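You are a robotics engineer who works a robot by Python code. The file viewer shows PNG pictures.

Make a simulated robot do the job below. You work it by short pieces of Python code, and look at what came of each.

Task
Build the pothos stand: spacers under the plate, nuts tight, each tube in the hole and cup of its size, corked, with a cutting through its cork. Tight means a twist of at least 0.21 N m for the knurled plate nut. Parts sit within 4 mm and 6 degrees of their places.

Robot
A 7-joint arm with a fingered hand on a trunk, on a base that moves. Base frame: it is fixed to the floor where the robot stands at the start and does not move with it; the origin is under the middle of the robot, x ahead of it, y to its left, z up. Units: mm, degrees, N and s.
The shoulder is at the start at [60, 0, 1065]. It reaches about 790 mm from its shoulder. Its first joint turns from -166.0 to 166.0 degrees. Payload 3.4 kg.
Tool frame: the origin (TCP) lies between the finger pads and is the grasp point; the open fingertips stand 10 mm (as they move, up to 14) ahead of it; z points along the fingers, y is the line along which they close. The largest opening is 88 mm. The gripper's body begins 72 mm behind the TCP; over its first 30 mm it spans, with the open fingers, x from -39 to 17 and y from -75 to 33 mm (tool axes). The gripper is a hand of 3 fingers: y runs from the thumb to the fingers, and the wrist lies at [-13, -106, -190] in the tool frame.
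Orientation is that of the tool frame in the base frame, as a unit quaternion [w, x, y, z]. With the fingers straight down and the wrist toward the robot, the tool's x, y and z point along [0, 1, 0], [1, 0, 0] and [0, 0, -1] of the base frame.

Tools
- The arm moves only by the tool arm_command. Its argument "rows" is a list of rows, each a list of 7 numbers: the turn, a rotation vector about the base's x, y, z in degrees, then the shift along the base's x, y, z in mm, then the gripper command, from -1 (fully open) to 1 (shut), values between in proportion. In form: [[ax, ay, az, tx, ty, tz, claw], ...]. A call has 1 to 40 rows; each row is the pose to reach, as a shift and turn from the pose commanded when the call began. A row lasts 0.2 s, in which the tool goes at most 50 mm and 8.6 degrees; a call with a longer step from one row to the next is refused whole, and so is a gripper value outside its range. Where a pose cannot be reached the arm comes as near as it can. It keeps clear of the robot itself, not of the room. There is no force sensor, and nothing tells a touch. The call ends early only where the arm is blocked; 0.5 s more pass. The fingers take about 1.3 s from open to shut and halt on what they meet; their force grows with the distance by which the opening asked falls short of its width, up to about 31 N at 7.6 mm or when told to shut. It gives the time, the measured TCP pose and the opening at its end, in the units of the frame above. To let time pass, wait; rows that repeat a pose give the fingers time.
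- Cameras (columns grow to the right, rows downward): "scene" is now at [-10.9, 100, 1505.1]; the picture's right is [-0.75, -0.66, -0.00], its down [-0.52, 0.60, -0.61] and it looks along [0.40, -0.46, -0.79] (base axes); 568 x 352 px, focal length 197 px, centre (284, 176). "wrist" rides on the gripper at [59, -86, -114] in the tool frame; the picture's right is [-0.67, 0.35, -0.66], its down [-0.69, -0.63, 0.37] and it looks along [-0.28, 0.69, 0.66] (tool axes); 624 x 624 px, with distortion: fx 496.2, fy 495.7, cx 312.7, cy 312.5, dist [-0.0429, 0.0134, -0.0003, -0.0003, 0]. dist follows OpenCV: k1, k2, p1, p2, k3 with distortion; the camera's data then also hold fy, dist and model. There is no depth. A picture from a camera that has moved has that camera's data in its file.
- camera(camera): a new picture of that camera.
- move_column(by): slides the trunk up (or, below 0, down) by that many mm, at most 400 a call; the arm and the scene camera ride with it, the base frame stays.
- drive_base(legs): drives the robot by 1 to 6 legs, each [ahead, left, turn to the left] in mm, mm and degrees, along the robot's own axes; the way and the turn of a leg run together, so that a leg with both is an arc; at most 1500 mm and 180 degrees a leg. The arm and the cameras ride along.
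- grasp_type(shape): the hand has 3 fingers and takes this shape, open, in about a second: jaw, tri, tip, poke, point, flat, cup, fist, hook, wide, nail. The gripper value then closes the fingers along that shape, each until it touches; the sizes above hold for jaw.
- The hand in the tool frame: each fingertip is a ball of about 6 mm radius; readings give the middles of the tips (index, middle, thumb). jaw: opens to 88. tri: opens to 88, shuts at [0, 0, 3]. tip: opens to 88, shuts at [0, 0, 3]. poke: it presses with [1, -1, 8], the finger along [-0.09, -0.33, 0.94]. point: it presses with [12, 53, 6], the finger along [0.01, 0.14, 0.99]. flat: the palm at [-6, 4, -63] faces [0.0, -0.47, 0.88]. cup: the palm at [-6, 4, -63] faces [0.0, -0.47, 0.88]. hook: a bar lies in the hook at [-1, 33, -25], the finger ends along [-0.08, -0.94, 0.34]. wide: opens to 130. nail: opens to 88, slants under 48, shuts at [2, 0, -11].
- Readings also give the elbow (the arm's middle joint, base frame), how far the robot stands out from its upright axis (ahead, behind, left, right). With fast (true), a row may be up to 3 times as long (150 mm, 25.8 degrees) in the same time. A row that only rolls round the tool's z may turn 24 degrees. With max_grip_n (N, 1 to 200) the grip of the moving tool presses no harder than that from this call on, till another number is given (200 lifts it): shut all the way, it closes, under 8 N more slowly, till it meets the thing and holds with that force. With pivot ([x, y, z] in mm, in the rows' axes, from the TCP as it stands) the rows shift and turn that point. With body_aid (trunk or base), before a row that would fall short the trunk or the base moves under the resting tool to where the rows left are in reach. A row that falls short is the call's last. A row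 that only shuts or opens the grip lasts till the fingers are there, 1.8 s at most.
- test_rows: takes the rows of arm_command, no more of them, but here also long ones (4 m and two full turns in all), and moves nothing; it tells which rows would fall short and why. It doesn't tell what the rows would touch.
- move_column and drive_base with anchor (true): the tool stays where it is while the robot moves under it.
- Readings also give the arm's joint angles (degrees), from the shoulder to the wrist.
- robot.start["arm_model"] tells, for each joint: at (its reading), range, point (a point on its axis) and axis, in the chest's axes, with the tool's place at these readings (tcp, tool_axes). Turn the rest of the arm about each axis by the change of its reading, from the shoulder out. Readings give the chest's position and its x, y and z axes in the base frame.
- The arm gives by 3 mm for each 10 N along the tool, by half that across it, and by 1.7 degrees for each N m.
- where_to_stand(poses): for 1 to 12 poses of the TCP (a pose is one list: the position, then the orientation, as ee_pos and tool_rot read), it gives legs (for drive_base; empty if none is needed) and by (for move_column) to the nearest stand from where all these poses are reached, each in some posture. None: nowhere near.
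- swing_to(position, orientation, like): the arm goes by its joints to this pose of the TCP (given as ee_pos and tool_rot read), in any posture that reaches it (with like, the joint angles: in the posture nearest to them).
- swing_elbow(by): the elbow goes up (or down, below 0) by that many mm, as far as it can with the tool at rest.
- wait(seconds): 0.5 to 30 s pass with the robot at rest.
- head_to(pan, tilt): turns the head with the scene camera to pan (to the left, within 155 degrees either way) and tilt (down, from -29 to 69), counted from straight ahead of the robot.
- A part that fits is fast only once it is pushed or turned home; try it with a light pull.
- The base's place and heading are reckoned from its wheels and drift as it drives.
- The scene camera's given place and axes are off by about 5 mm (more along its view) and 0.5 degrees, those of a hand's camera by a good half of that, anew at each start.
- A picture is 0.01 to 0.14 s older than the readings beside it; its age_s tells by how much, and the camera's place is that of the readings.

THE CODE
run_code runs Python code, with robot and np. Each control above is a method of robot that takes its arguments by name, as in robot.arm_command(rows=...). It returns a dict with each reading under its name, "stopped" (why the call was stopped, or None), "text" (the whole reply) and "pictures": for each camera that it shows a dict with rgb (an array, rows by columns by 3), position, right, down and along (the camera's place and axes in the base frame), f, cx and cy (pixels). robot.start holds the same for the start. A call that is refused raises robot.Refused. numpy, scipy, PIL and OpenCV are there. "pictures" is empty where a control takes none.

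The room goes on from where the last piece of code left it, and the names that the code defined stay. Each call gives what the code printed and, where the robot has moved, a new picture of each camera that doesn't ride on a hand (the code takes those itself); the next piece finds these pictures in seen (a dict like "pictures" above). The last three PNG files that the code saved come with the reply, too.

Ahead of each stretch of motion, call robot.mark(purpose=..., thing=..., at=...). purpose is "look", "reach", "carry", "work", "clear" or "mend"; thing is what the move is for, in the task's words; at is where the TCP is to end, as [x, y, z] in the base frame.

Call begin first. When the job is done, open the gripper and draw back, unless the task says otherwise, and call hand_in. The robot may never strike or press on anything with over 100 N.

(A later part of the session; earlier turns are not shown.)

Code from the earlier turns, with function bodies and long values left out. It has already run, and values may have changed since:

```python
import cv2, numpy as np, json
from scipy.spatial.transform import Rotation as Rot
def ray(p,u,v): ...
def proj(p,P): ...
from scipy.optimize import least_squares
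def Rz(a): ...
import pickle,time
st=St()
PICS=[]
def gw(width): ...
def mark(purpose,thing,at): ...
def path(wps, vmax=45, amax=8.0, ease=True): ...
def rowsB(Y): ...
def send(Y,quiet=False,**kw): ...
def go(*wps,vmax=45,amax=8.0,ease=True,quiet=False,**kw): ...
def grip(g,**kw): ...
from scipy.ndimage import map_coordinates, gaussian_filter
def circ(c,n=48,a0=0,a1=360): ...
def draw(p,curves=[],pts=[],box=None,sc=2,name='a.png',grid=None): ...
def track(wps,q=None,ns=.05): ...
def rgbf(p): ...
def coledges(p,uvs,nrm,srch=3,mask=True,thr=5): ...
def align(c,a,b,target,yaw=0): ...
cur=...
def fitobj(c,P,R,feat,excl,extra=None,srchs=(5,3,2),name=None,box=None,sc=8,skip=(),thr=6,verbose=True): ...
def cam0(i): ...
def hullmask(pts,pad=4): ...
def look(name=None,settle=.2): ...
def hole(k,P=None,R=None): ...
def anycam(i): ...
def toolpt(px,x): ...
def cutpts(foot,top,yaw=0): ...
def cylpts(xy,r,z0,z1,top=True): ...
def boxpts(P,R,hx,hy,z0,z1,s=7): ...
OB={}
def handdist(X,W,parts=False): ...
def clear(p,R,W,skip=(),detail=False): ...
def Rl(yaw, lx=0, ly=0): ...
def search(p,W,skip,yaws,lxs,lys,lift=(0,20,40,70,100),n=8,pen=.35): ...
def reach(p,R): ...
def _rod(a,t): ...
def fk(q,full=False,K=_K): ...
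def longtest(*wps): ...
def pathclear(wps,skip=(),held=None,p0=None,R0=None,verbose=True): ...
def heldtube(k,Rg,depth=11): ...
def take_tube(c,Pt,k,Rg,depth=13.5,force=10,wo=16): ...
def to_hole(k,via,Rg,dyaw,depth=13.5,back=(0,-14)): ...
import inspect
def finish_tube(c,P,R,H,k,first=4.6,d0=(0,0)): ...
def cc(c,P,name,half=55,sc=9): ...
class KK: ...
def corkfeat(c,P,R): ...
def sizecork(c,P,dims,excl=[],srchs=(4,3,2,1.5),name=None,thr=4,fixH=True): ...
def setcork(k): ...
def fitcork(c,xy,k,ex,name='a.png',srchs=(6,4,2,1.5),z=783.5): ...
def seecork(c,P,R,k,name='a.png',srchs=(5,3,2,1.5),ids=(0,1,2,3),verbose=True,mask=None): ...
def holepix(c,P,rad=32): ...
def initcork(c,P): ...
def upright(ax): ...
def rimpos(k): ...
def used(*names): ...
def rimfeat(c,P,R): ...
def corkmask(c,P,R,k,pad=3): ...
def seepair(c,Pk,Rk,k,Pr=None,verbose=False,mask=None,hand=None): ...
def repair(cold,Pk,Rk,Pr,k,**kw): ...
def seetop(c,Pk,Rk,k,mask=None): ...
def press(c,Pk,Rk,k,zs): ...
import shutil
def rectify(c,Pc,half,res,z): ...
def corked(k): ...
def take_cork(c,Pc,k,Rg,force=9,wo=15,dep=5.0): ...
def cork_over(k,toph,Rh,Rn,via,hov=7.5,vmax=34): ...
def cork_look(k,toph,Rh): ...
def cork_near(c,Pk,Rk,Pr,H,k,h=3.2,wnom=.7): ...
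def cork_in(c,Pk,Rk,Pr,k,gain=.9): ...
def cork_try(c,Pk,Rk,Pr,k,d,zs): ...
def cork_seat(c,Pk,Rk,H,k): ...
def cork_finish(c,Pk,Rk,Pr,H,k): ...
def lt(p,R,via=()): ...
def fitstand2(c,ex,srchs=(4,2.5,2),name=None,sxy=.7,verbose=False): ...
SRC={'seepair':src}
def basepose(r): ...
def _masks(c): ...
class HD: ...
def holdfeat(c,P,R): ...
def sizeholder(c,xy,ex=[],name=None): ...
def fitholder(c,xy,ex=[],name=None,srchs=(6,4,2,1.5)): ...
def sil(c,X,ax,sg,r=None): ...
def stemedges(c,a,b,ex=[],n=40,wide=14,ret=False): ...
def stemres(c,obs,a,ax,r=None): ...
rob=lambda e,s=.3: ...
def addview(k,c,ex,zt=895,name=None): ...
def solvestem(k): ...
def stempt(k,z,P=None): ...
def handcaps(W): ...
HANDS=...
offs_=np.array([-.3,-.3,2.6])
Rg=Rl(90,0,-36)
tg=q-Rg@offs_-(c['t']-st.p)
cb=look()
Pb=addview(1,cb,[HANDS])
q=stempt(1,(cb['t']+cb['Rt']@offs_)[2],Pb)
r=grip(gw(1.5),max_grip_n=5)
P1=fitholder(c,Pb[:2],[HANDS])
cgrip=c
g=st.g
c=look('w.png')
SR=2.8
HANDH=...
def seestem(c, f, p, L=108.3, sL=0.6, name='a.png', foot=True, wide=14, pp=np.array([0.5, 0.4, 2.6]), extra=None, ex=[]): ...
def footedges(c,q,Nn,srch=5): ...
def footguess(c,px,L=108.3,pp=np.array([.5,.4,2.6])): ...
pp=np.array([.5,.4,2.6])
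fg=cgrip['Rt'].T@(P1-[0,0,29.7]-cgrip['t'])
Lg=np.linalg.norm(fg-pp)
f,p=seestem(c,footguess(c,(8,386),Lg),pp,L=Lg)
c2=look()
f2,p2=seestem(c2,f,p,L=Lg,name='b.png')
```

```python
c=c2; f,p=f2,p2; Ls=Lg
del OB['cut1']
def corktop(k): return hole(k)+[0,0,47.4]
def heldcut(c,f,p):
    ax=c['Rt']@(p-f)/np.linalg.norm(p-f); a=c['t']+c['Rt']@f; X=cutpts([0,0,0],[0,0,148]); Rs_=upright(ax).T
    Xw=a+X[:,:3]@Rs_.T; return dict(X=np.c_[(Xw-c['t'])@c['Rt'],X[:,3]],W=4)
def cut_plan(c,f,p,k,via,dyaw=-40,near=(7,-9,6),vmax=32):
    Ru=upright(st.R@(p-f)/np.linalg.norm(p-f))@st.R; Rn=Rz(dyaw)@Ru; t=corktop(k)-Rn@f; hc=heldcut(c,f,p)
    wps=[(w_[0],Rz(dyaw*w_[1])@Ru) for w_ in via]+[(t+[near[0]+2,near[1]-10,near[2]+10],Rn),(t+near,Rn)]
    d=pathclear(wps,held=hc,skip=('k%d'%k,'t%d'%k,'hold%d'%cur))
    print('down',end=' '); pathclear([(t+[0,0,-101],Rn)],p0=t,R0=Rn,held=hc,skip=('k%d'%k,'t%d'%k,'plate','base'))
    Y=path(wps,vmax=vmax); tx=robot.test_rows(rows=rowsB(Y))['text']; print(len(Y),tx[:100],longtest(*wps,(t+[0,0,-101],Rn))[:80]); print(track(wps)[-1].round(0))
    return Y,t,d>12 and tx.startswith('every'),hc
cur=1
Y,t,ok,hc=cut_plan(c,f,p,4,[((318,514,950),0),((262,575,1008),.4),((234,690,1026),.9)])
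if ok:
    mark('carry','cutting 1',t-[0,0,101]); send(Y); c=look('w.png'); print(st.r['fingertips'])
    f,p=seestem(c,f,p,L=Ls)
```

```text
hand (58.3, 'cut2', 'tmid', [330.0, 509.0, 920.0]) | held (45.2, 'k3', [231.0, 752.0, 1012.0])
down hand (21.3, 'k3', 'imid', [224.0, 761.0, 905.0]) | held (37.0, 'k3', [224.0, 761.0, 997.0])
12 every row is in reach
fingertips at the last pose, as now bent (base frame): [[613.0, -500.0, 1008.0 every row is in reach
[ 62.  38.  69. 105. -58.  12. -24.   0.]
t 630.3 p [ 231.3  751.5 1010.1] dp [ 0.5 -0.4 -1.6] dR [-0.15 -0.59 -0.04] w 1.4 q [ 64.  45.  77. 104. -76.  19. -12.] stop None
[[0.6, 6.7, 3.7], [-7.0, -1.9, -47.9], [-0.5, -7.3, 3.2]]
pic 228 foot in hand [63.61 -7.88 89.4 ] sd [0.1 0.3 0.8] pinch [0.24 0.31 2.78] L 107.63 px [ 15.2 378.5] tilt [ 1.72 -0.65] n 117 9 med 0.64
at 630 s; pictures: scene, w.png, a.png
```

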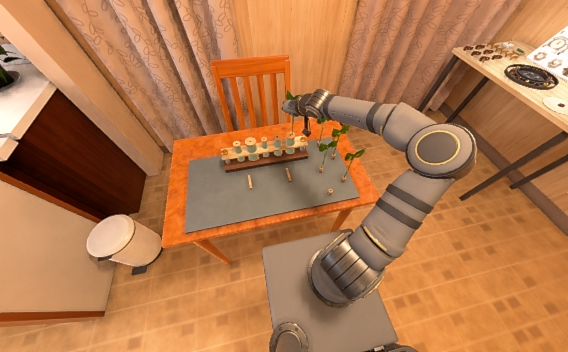

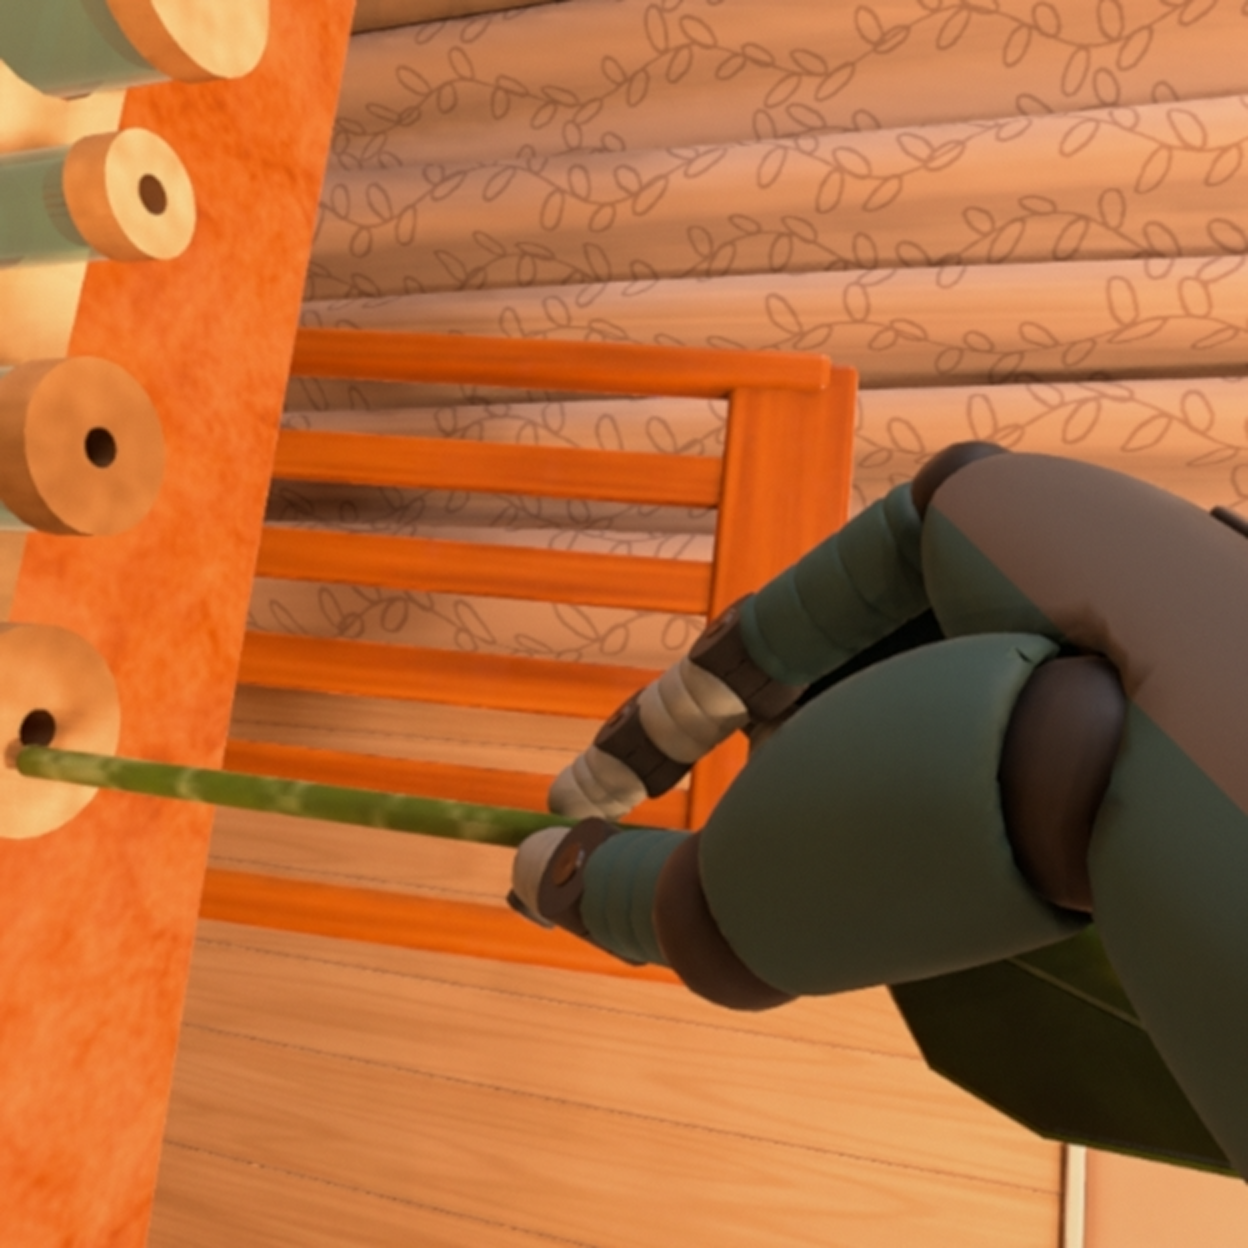

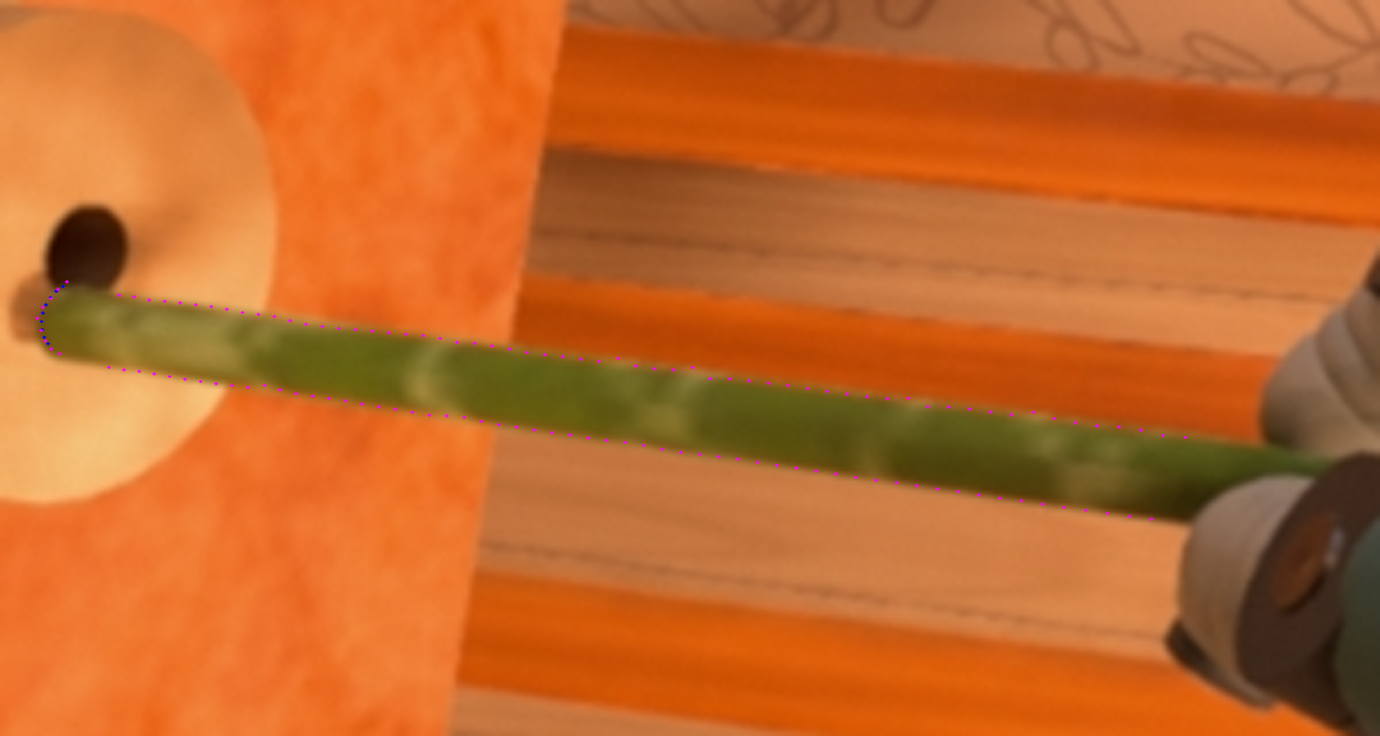

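```python
src=inspect.getsource(seestem)
src=src.replace("f_,p_=x[:3],x[3:];","f_,p_=x[:3],x[3:6];").replace("rob(stemres(c,obs,a,ax))*.15,","rob(stemres(c,obs,a,ax,x[6]))*.15,[(x[6]-SR)/.25],").replace("np.r_[f,p],method='lm'); f,p=so.x[:3],so.x[3:]","np.r_[f,p,SR],method='lm'); f,p=so.x[:3],so.x[3:6]; rr=so.x[6]").replace("np.median(np.abs(stemres(c,obs,a,ax))).round(2))","np.median(np.abs(stemres(c,obs,a,ax,rr))).round(2),'r',rr.round(2))").replace("def footpts(a,ax):","def footpts(a,ax,r=SR):").replace("return a+SR*(","return a+r*(").replace("footpts(a,ax)[0])-fo[0]","footpts(a,ax,x[6])[0])-fo[0]")
exec(src); SRC['seestem']=src
def stemmask(c,f,p,pad=3):
    a=c['t']+c['Rt']@f; b=c['t']+c['Rt']@p; return hullmask(proj(c,np.vstack([circ([*a,SR+.9],16),circ([*b,SR+.9],16)])),pad)
def seecorktop(c,k,ex,P0=None,srchs=(6,4,2,1.5),zs=.8,verbose=False):
    setcork(k); KK.ro=4.0; KK.ids=(0,1,2,3); P0=corktop(k) if P0 is None else P0
    return fitobj(c,P0,np.eye(3),corkfeat,ex,extra=lambda P_,R_:np.r_[np.degrees(R_[:2,2])/.4,(P_[2]-896.2)/zs,Rot.from_matrix(R_).as_rotvec()[2]*100],srchs=srchs,thr=4,verbose=verbose)
def seefoot(c,f,p,k,P0=None,L=None,name='a.png',**kw):
    f,p=seestem(c,f,p,L=Ls if L is None else L,name=None,**kw); ex=[HANDH,stemmask(c,f,p)]
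    Pk,Rk=seecorktop(c,k,ex,P0,verbose=True); a=c['t']+c['Rt']@f; ax=c['Rt']@(p-f)/np.linalg.norm(p-f)
    q=a+ax*(Pk[2]-a[2])/ax[2]; print('foot-hole',(a-Pk).round(2),'axis at top',(q-Pk)[:2].round(2),'cork-nominal',(Pk-corktop(k)).round(2),'hand dev',(c['t']-st.p).round(2))
    KK.ids=(0,1); X,_,i_=corkfeat(c,Pk,Rk)
    draw(c,[Pk+X[i_>=0]@Rk.T,circ([*a,SR],16)],box=(0,305,130,440),sc=9,name=name); return f,p,Pk
f,p,Pk=seefoot(c,f,p,4)
for k in (3,1): print(k,(seecorktop(c,k,[HANDH],zs=3,verbose=True)[0]-corktop(k)).round(2))
```

```text
pic 228 foot in hand [63.45 -7.99 89.49] sd [0.1 0.3 0.8] pinch [0.33 0.34 2.72] L 107.63 px [ 15.3 379.1] tilt [ 1.56 -0.73] n 116 9 med 0.46 r 2.78
P [223.38 760.14 895.95] yaw 0.0 tilt [0. 0.] sd [0.1 0.4 0.4 0.3 0.3 0.6] [(0, 24, 0.12), (1, 10, 0.04), (3, 3, 0.08)]
foot-hole [ 5.37 -4.93  5.07] axis at top [ 5.23 -4.87] cork-nominal [-0.21 -1.74  0.25] hand dev [ 0.56  0.59 -0.77]
P [165.56 762.64 895.75] yaw 0.0 tilt [ 0.2 -0.2] sd [0.1 0.3 0.3 0.2 0.2 0.6] [(0, 47, 0.12), (1, 16, 0.1), (2, 9, 0.21), (3, 7, 0.09)]
3 [-0.14  0.04  0.05]
P [108.24 763.45 895.59] yaw 0.0 tilt [ 0.2 -0.1] sd [0.2 0.3 0.4 0.2 0.3 0.6] [(0, 48, 0.08), (1, 16, 0.06), (2, 24, 0.08), (3, 7, 0.24)]
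1 [ 0.44  0.15 -0.11]
at 630 s; pictures: a.png
```

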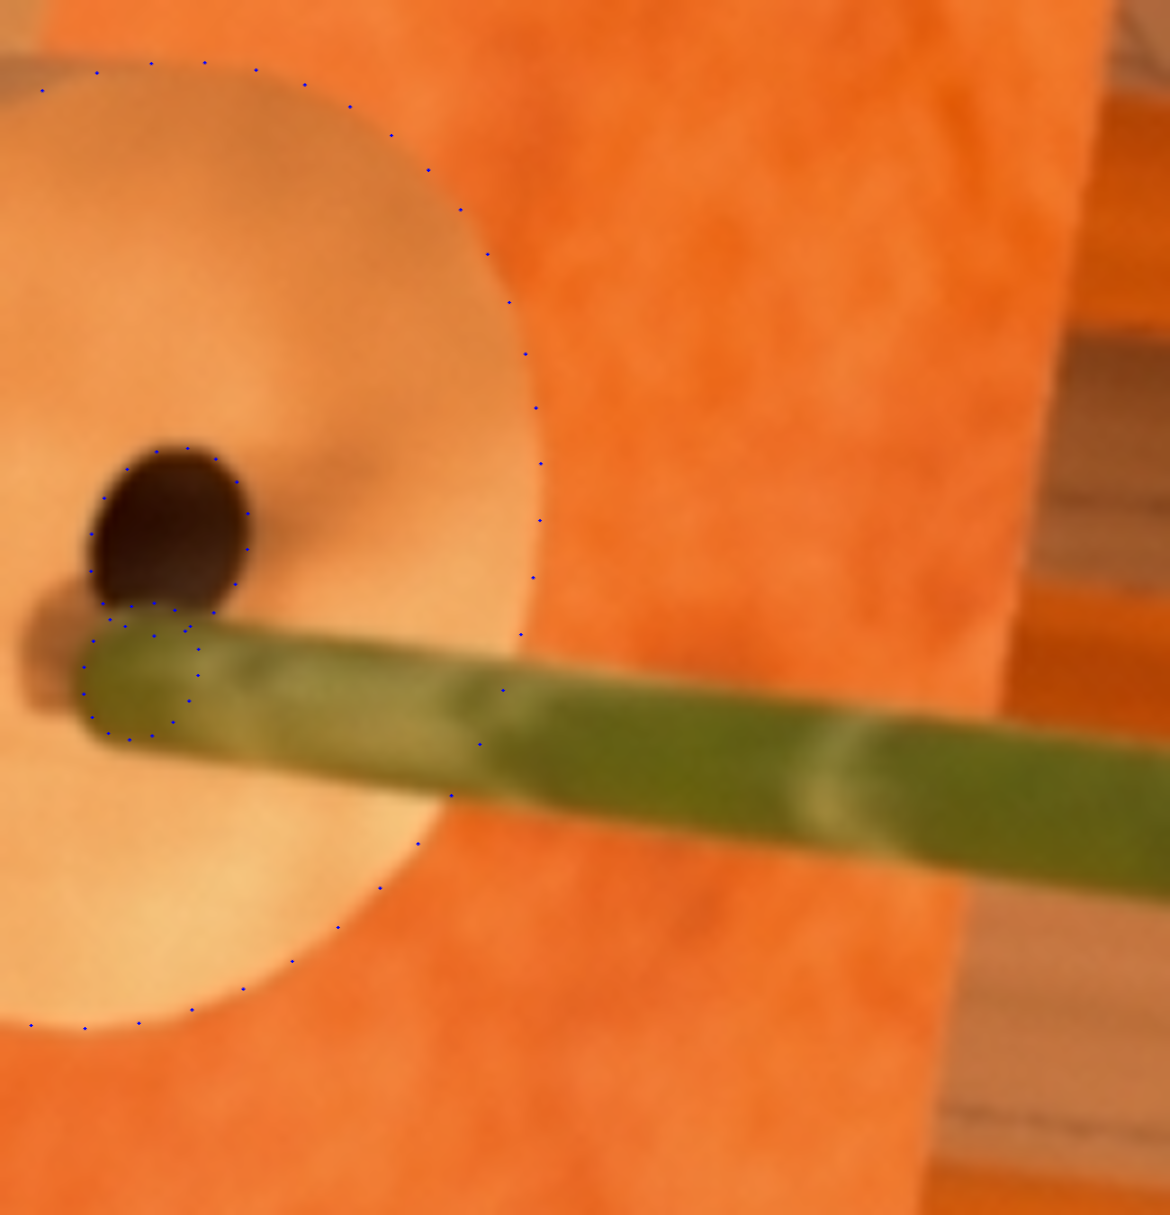

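```python
def cut_near(c,f,p,Pk,k,h=2.8):
    a=c['t']+c['Rt']@f; b=c['t']+c['Rt']@p; tp,tR=align(c,a,b,Pk+[0,0,h]); d=tp-st.p; rv=np.degrees(Rot.from_matrix(tR@st.R.T).as_rotvec()); g=st.g
    send(np.array([[*(rv*.6),d[0]*.6,d[1]*.6,0,g],[*rv,d[0],d[1],d[2]*.4,g],[*rv,*d,g]]))
    cn=look(); return (cn,)+seefoot(cn,f,p,k,Pk,wide=6)
c,f,p,Pk=cut_near(c,f,p,Pk,4)
obs=stemedges(c,c['t']+c['Rt']@(f+(p-f)*.03),c['t']+c['Rt']@(p+(f-p)*.08),[HANDH],n=30,wide=2)
for o in obs: print(stemres(c,[o],c['t']+c['Rt']@f,c['Rt']@(p-f)/np.linalg.norm(p-f)).round(1))
```

```text
t 631.1 p [ 223.1  756.8 1009.9] dp [ 0.7 -1.4  0.4] dR [-0.23 -0.26  0.01] w 1.4 q [ 61.  45.  75. 102. -76.  21. -12.] stop None
pic 229 foot in hand [62.43 -7.34 90.27] sd [0.2 0.3 0.8] pinch [0.4  0.37 2.67] L 107.62 px [ 18.3 380.2] tilt [-0.15 -0.73] n 117 3 med 0.28 r 2.8
P [222.89 760.48 896.44] yaw 0.0 tilt [ 0.  -0.1] sd [0.1 0.4 0.4 0.3 0.3 0.6] [(0, 24, 0.07), (1, 6, 0.05), (3, 2, 0.1)]
foot-hole [ 0.98 -0.1   3.87] axis at top [ 0.99 -0.05] cork-nominal [-0.7  -1.41  0.74] hand dev [ 0.84 -0.5   0.77]
[ 0.6  0.5  0.7  0.8  0.6 -0.3  0.2  0.3  0.2  0.4  0.3  0.1  0.3  0.3
  0.2 -0.   0.2  0.3  0.1  0.1  0.1  0.  -0.2 -0.1 -0.1 -0.1 -0.  -0.2
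 -0.4]
[ 0.7  0.6  0.3  0.2  0.6  0.6  1.1  0.8  0.5  0.3  0.5  0.3  0.4  0.3
  0.3 -0.9  0.3 -0.9  0.3  0.   0.2  0.3 -0.2  0.1 -0.1 -1.2 -0.4 -0.6
 -0. ]
at 631 s; pictures: scene, a.png
```

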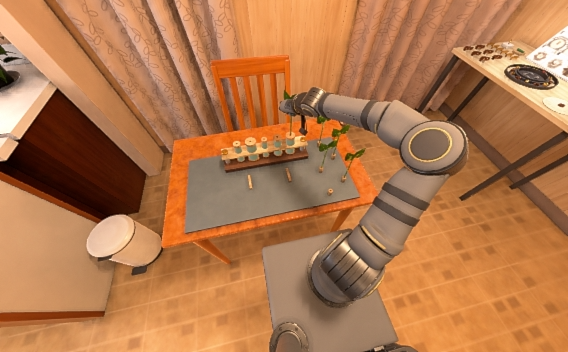

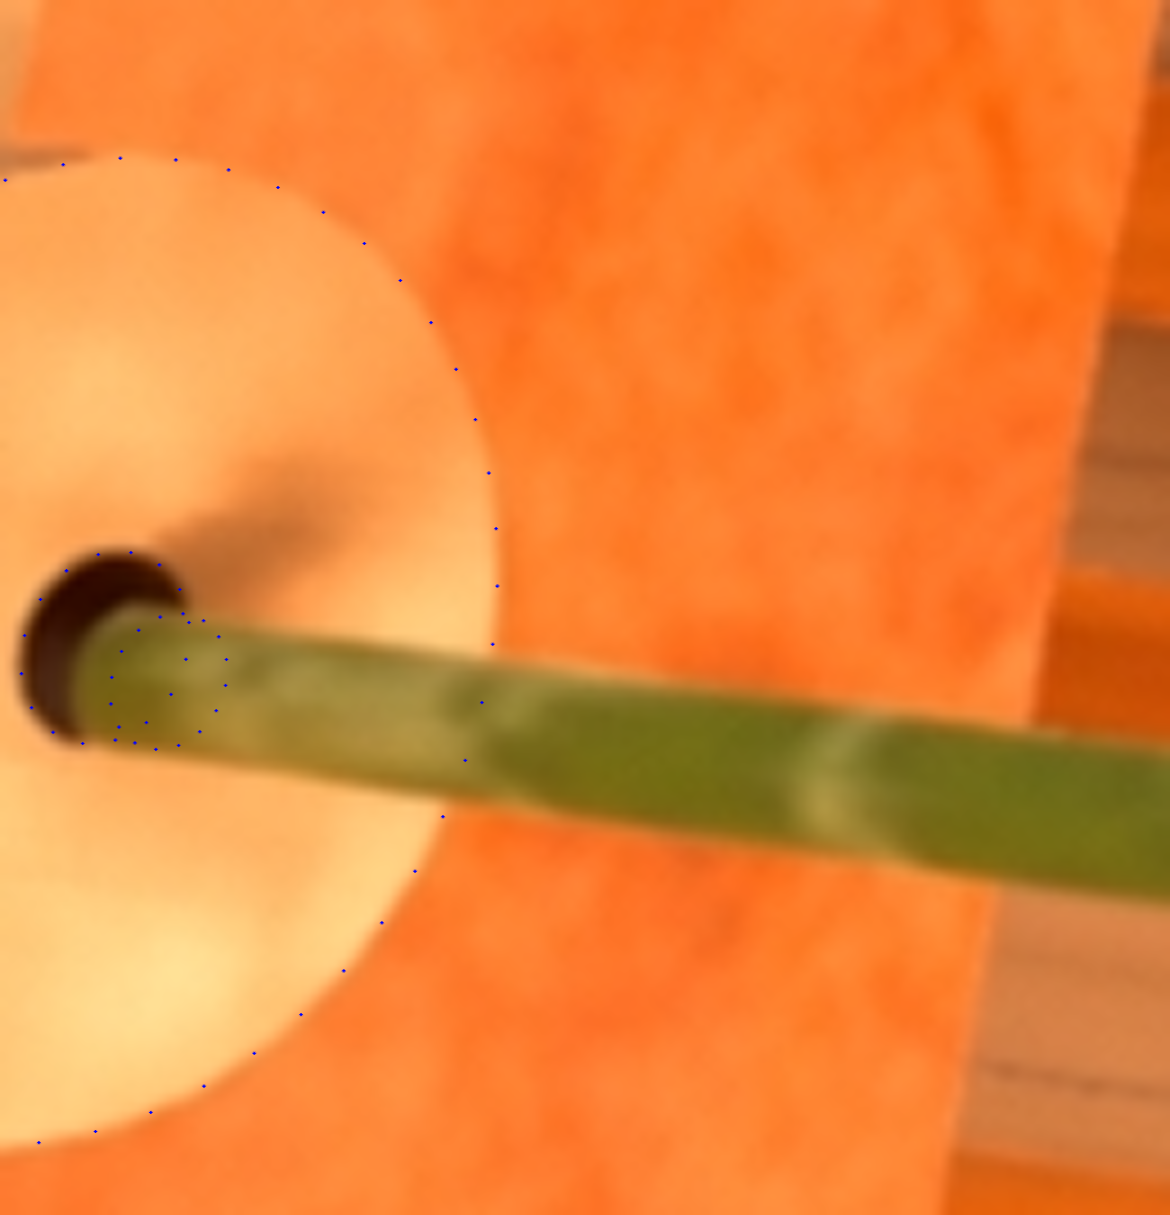

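```python
def seestem(c,f,p,L=107.6,name=None,foot=True,wide=14,ex=[],pp=np.array([.5,.4,2.6]),verbose=True):
    W=lambda x:c['t']+c['Rt']@x; o=c['position']; a,b=W(f),W(p)
    for it in range(2):
        obs=stemedges(c,a+(b-a)*.05,b+(a-b)*.08,[HANDH]+ex,n=70,wide=wide if it==0 else 1); ns=[]
        for sg,X,E,Nn in obs:
            D=np.array([ray(c,*e)[1] for e in E]); D/=np.linalg.norm(D,axis=1)[:,None]; w_=np.ones(len(D))
            for j in range(6):
                n_=np.linalg.svd(D*w_[:,None])[2][-1]; w_=1/np.sqrt(1+((D@n_)*496/.25)**2)
            ns.append(n_ if not ns or n_@ns[0]>0 else -n_)
        n_=ns[0]+ns[1]; n_/=np.linalg.norm(n_); Cw=c['Rt']@np.diag([.8,.4,.8])**2@c['Rt'].T
        b=W(pp); b=b-Cw@n_*((b-o)@n_)/(n_@Cw@n_); a=a-n_*((a-o)@n_); a=b+(a-b)*L/np.linalg.norm(a-b)
    tipok=False
    if foot:
        def tipof(a):
            ax=(b-a)/L; d=a-o; d=d-ax*(d@ax); return a-SR*d/np.linalg.norm(d)
        q0=proj(c,tipof(a))[0]; t=proj(c,a+(b-a)*.05)[0]-q0; t/=np.linalg.norm(t); nn=np.array([-t[1],t[0]]); ts=np.arange(-12,14,.25); I=rgbf(PICS[c['i']])
        Pq=q0+ts[:,None]*t; prof=np.mean([np.stack([map_coordinates(I[...,j],[(Pq+k*nn)[:,1],(Pq+k*nn)[:,0]],order=1,mode='nearest') for j in range(3)],1) for k in (-1,0,1)],0)
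        gr=prof[:,1]-.75*prof[:,0]+.1*prof[:,1]; ref=np.median(prof[ts>8],0); gch=(prof[:,1]+4)/(prof[:,0]+4)
        S_=np.linalg.norm(prof[6:]-prof[:-6],axis=1); tc=ts[3:-3]; inside=np.array([gch[min(len(ts)-1,j+3+10)]>.8 and prof[min(len(ts)-1,j+3+10),1]>45 for j in range(len(tc))])
        S_=S_*inside*(Pq[3:-3,0]>.8); j=S_.argmax()
        if S_[j]>12 and 0<j<len(tc)-1:
            tipok=True; q=q0+tc[j]*t; d=ray(c,*q)[1]; d/=np.linalg.norm(d)
            for it in range(5):
                w_=o+(a-tipof(a))-b; b_=w_@d; a=o+(a-tipof(a))+d*(-b_+np.sqrt(b_*b_-(w_@w_-L*L)))
            a=a-n_*((a-o)@n_)
    f,p=c['Rt'].T@(a-c['t']),c['Rt'].T@(b-c['t']); ax=(b-a)/np.linalg.norm(b-a)
    if verbose: print('pic',c['i'],'foot in hand',f.round(2),'pinch',p.round(2),'px',proj(c,a)[0].round(1),'tilt',np.degrees(ax[:2]).round(2),'tip seen',tipok,'n',[len(x[1]) for x in obs])
    if name: draw(c,[circ([*a,SR],16),np.linspace(a,b,20)],[x[2] for x in obs],box=(0,310,300,470),sc=4.6,name=name)
    return f,p
for i in (226,228): seestem(cam0(i),f,p)
f,p,Pk=seefoot(c,f,p,4,Pk,wide=6)
```

```text
pic 226 foot in hand [ 63.34 -11.6   89.18] pinch [0.86 0.53 2.41] px [  8.3 386.2] tilt [-6.59 -0.27] tip seen True n [68, 69]
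pic 228 foot in hand [63.5  -8.56 89.37] pinch [0.52 0.41 2.59] px [ 14.1 380. ] tilt [ 1.26 -0.55] tip seen True n [68, 69]
pic 229 foot in hand [63.4  -8.57 89.46] pinch [0.51 0.4  2.6 ] px [ 14.2 380.3] tilt [-0.28  0.17] tip seen True n [68, 69]
P [222.88 760.53 896.39] yaw 0.0 tilt [-0.  -0.1] sd [0.1 0.5 0.4 0.3 0.3 0.6] [(0, 23, 0.08), (1, 5, 0.06), (3, 2, 0.11)]
foot-hole [ 1.12 -1.91  3.91] axis at top [ 1.14 -1.92] cork-nominal [-0.71 -1.36  0.69] hand dev [ 0.84 -0.5   0.77]
at 631 s; pictures: a.png
```

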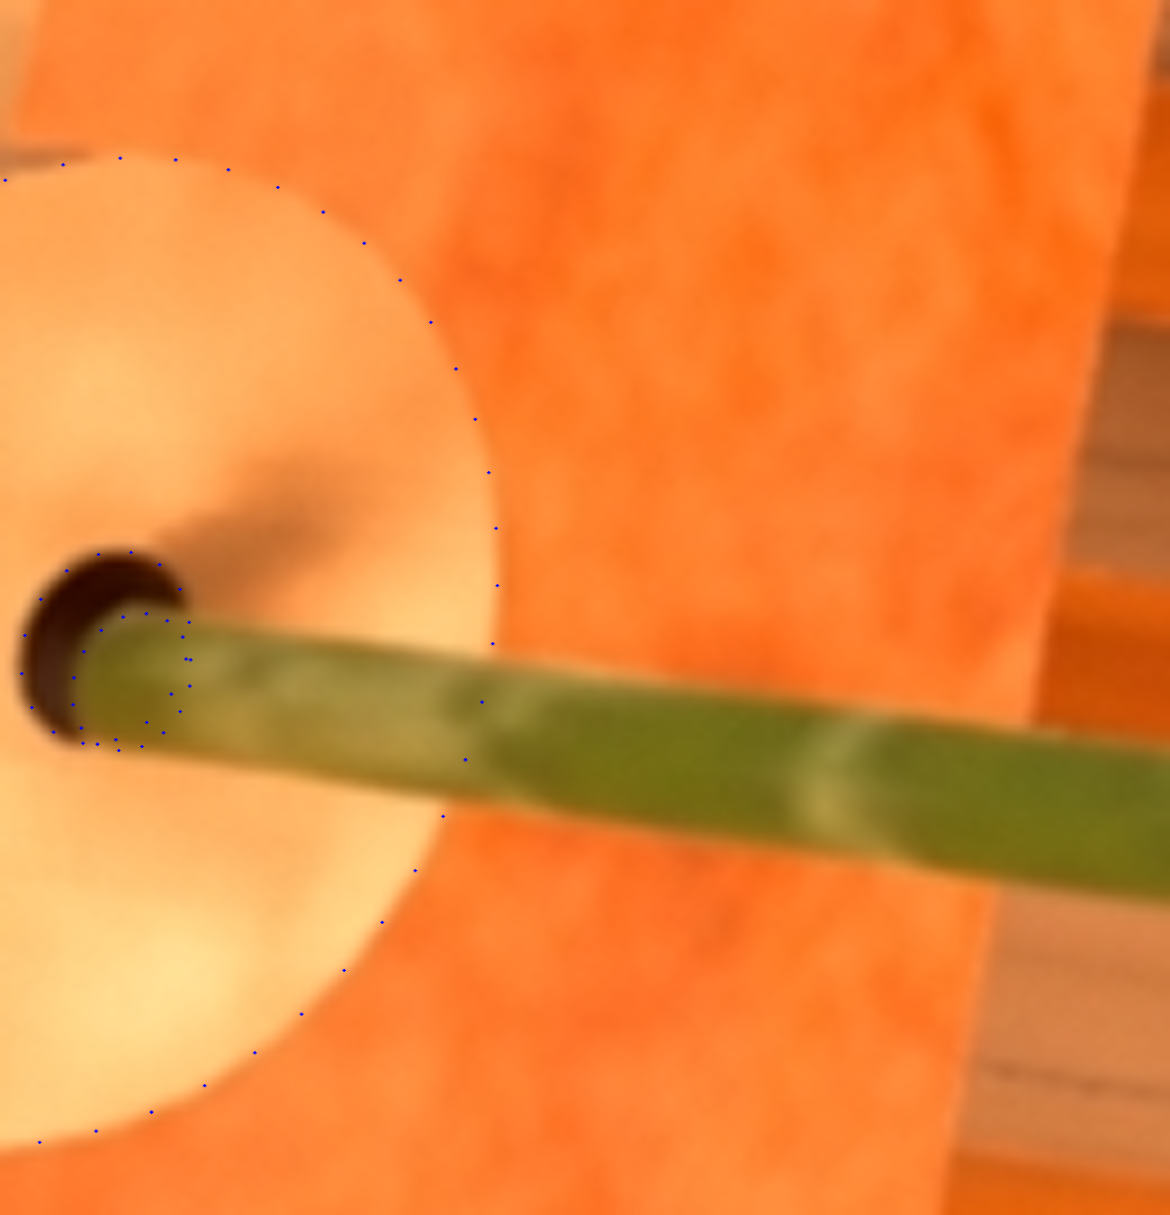

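```python
def cut_step(c,f,p,Pk,k,d,zs,**kw):
    g=st.g; send(np.array([[0,0,0,*d,z,g] for z in zs])); cn=look(); return (cn,)+seefoot(cn,f,p,k,Pk,wide=6,**kw)
e=c['t']+c['Rt']@f-Pk
c,f,p,Pk=cut_step(c,f,p,Pk,4,-.9*e[:2],(-.6,-e[2]+1.9)); shutil.copy('a.png','b.png')
e=c['t']+c['Rt']@f-Pk
if np.linalg.norm(e[:2])<1.0:
    c,f,p,Pk=cut_step(c,f,p,Pk,4,-.7*e[:2],(-e[2]*.5,-e[2]-.7,-e[2]-3),foot=False)
```

```text
t 631.8 p [ 223.3  759.8 1007.4] dp [ 1.9 -0.1 -0.1] dR [-0.23 -0.26  0.01] w 1.4 q [ 60.  45.  74. 102. -76.  21. -11.] stop None
pic 230 foot in hand [63.48 -8.61 89.39] pinch [0.51 0.4  2.59] px [ 14.  380.2] tilt [-0.24  0.24] tip seen True n [68, 69]
P [223.12 760.66 895.9 ] yaw 0.0 tilt [0.1 0. ] sd [0.1 0.5 0.5 0.3 0.3 0.6] [(0, 23, 0.12), (1, 3, 0.04), (3, 2, 0.1)]
foot-hole [0.03 0.01 1.68] axis at top [ 0.03 -0.  ] cork-nominal [-0.47 -1.22  0.2 ] hand dev [ 1.09 -0.02  0.05]
t 632.9 p [ 223.1  759.8 1002.2] dp [ 1.8 -0.1 -0.6] dR [-0.16 -0.5  -0.04] w 1.4 q [ 59.  45.  73. 102. -78.  20. -10.] stop None
pic 231 foot in hand [63.47 -8.63 89.4 ] pinch [0.5 0.4 2.6] px [ 14.  380.2] tilt [-0.29  0.19] tip seen False n [67, 69]
P [223.49 760.58 896.5 ] yaw 0.0 tilt [ 0.1 -0.1] sd [0.1 0.4 0.4 0.4 0.3 0.6] [(0, 25, 0.07), (1, 3, 0.06), (3, 3, 0.26)]
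foot-hole [-0.68  0.35 -3.47] axis at top [-0.69  0.36] cork-nominal [-0.1  -1.31  0.8 ] hand dev [0.66 0.14 0.18]
at 633 s; pictures: scene, b.png, a.png
```

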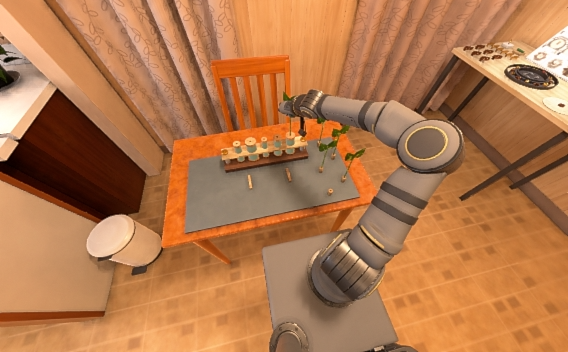

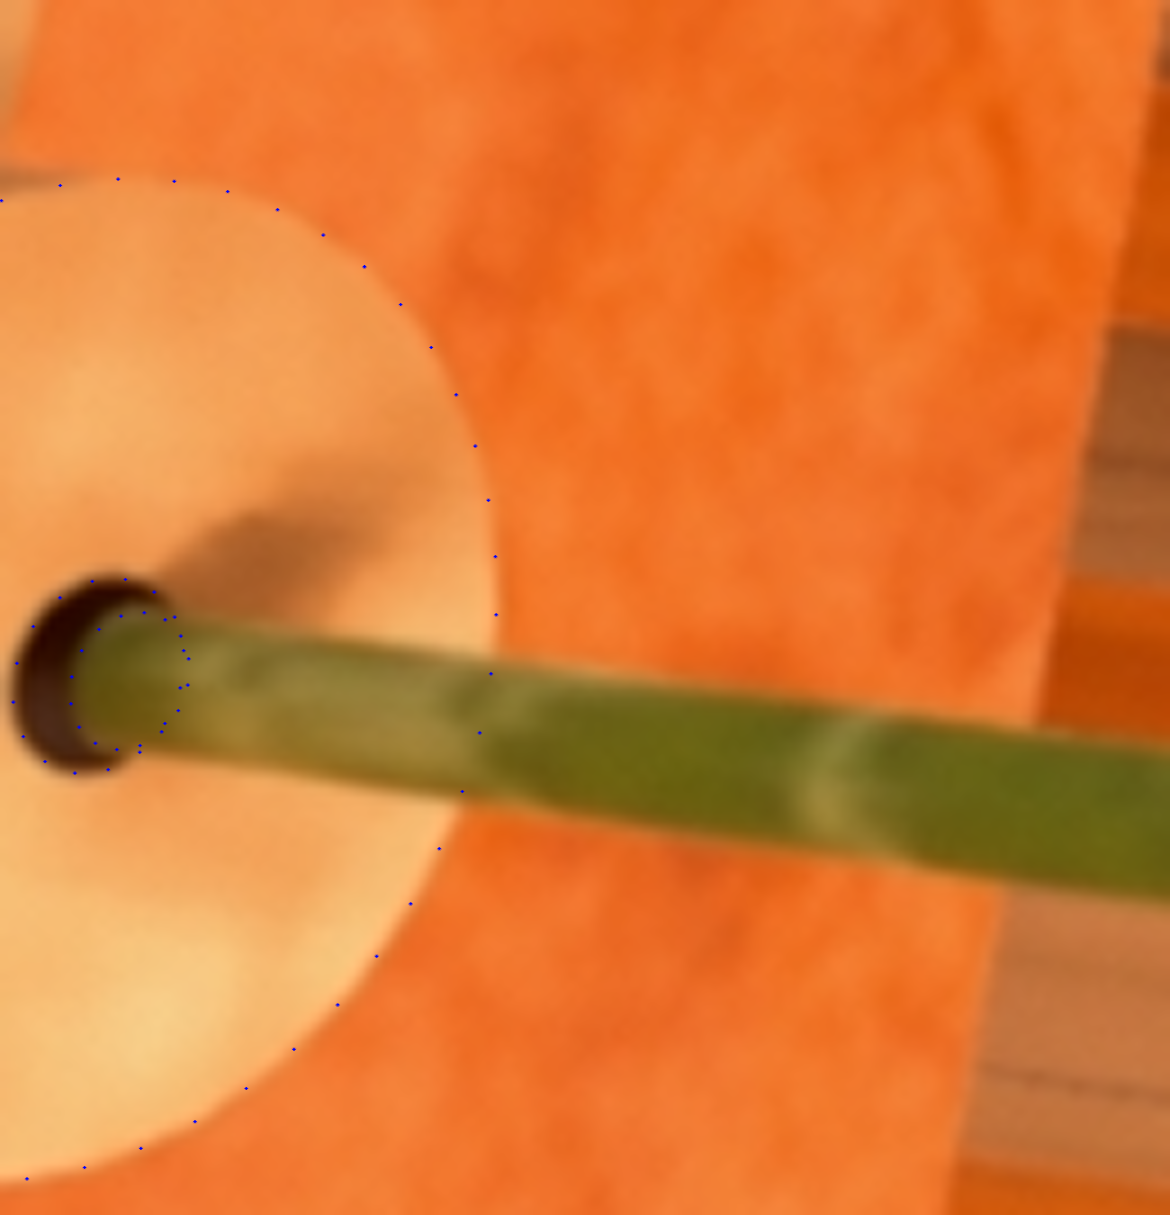

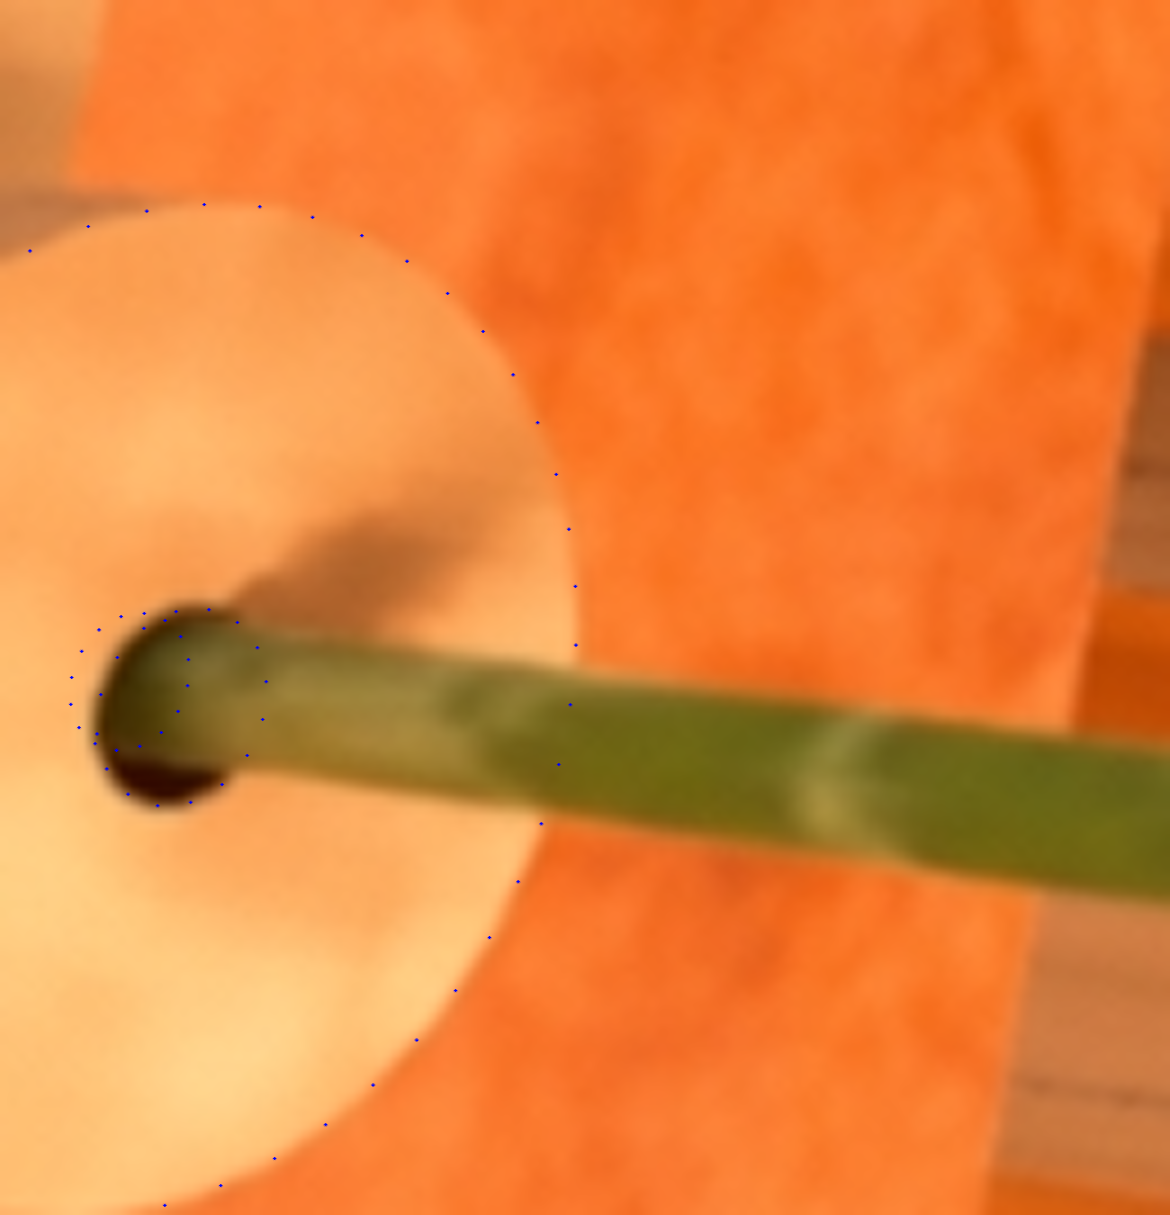

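```python
import inspect
cc=look('w.png')
print(c['i'],cc['i'],f,p,Pk,Ls,c['t'],cc['t'],st.p)
print(c['t']+c['Rt']@f-Pk)
```

```text
231 232 [63.46681993 -8.62958769 89.39991366] [0.50114154 0.40043833 2.59935432] [223.49196607 760.57700173 896.49978644] 107.61298772788696 [ 222.00154557  760.05128197 1003.00414268] [ 222.00154557  760.05128197 1003.00414268] [ 221.3388891   759.91423502 1002.81985641]
[-0.67540929  0.34787833 -3.46574953]
at 633 s; pictures: w.png
```

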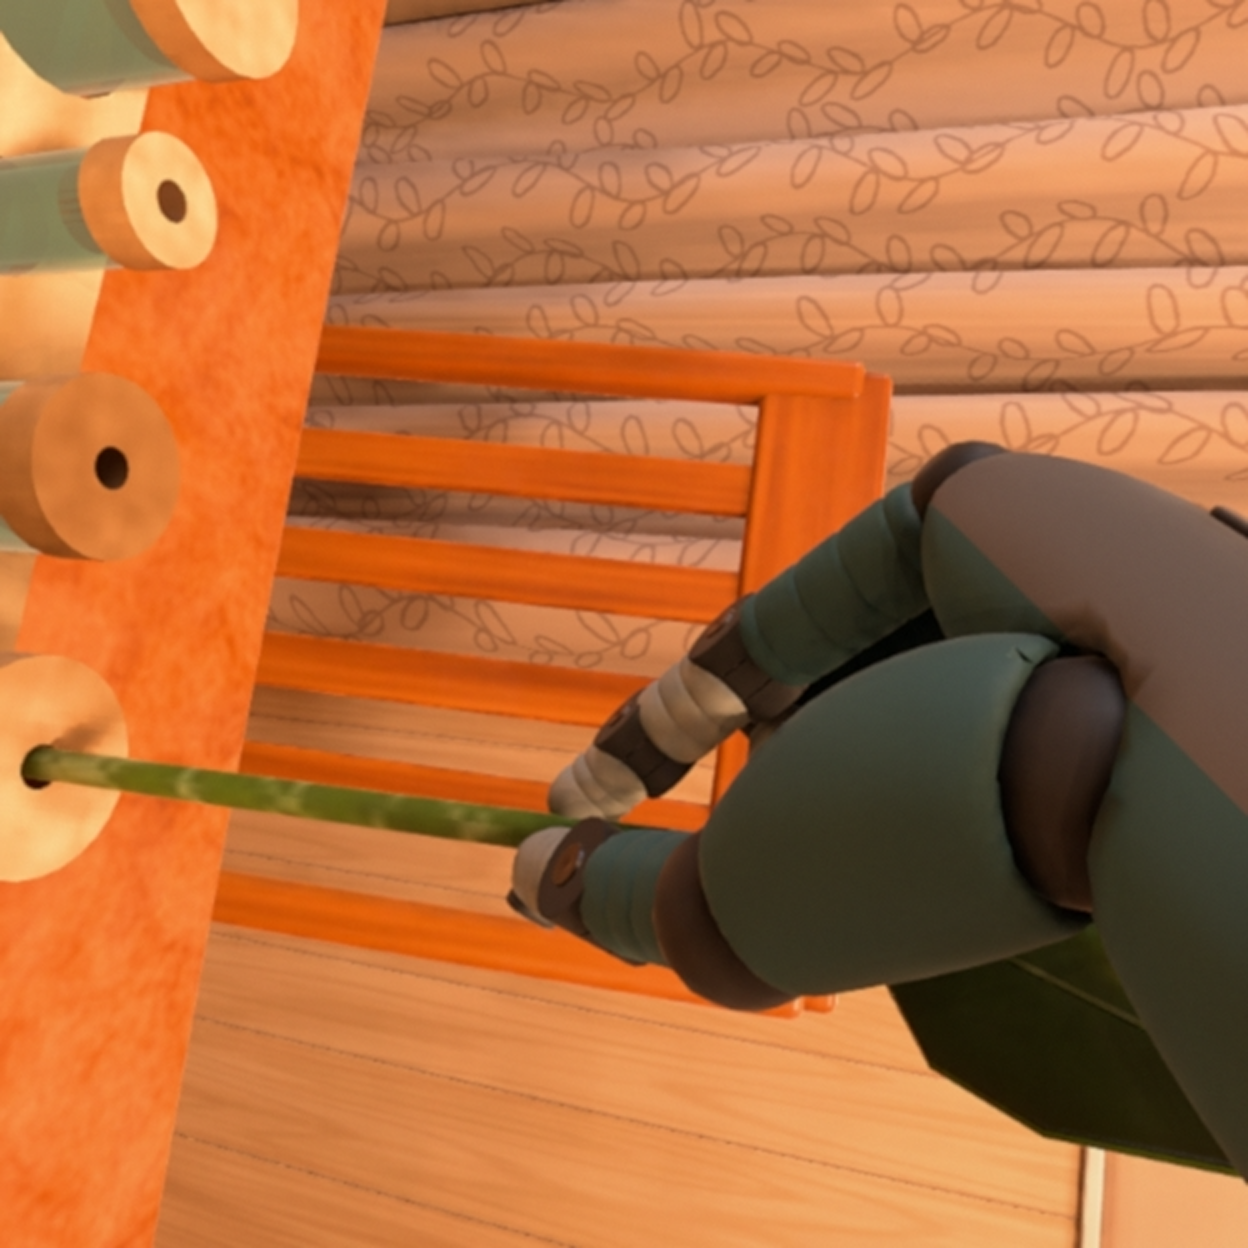

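```python
b_=c['t']+c['Rt']@p; a_=c['t']+c['Rt']@f; print(a_,b_,b_-Pk)
dxy=(Pk-b_)[:2]; dz=(Pk[2]+8.5)-b_[2]; print(dxy,dz)
mark('carry','cutting through the cork of the largest tube',st.p+[*dxy,dz])
g_=st.g
rows=[[0,0,0,*(dxy*.3+np.array([.2,-.1])),-5,g_]]+[[0,0,0,*(dxy*w),dz*s,g_] for w,s in ((.6,.18),(.8,.36),(.9,.54),(1,.72),(1,.86),(1,.95),(1,1))]
r=send(np.array(rows)); c2=look('w.png')
print(c2['t']-st.p)
```

```text
[222.81655678 760.92488006 893.03403691] [ 222.27081066  761.28829723 1000.64502713] [ -1.2211554    0.71129549 104.14524069]
[ 1.2211554  -0.71129549] -95.64524068885032
t 635.1 p [224.8 760.2 907.6] dp [2.3 1.  0.4] dR [-0.16 -0.5  -0.04] w 1.4 q [  55.   56.   64.  105. -121.   18.   24.] stop None
[1.1671898  0.74703176 0.59499258]
at 635 s; pictures: scene, w.png
```

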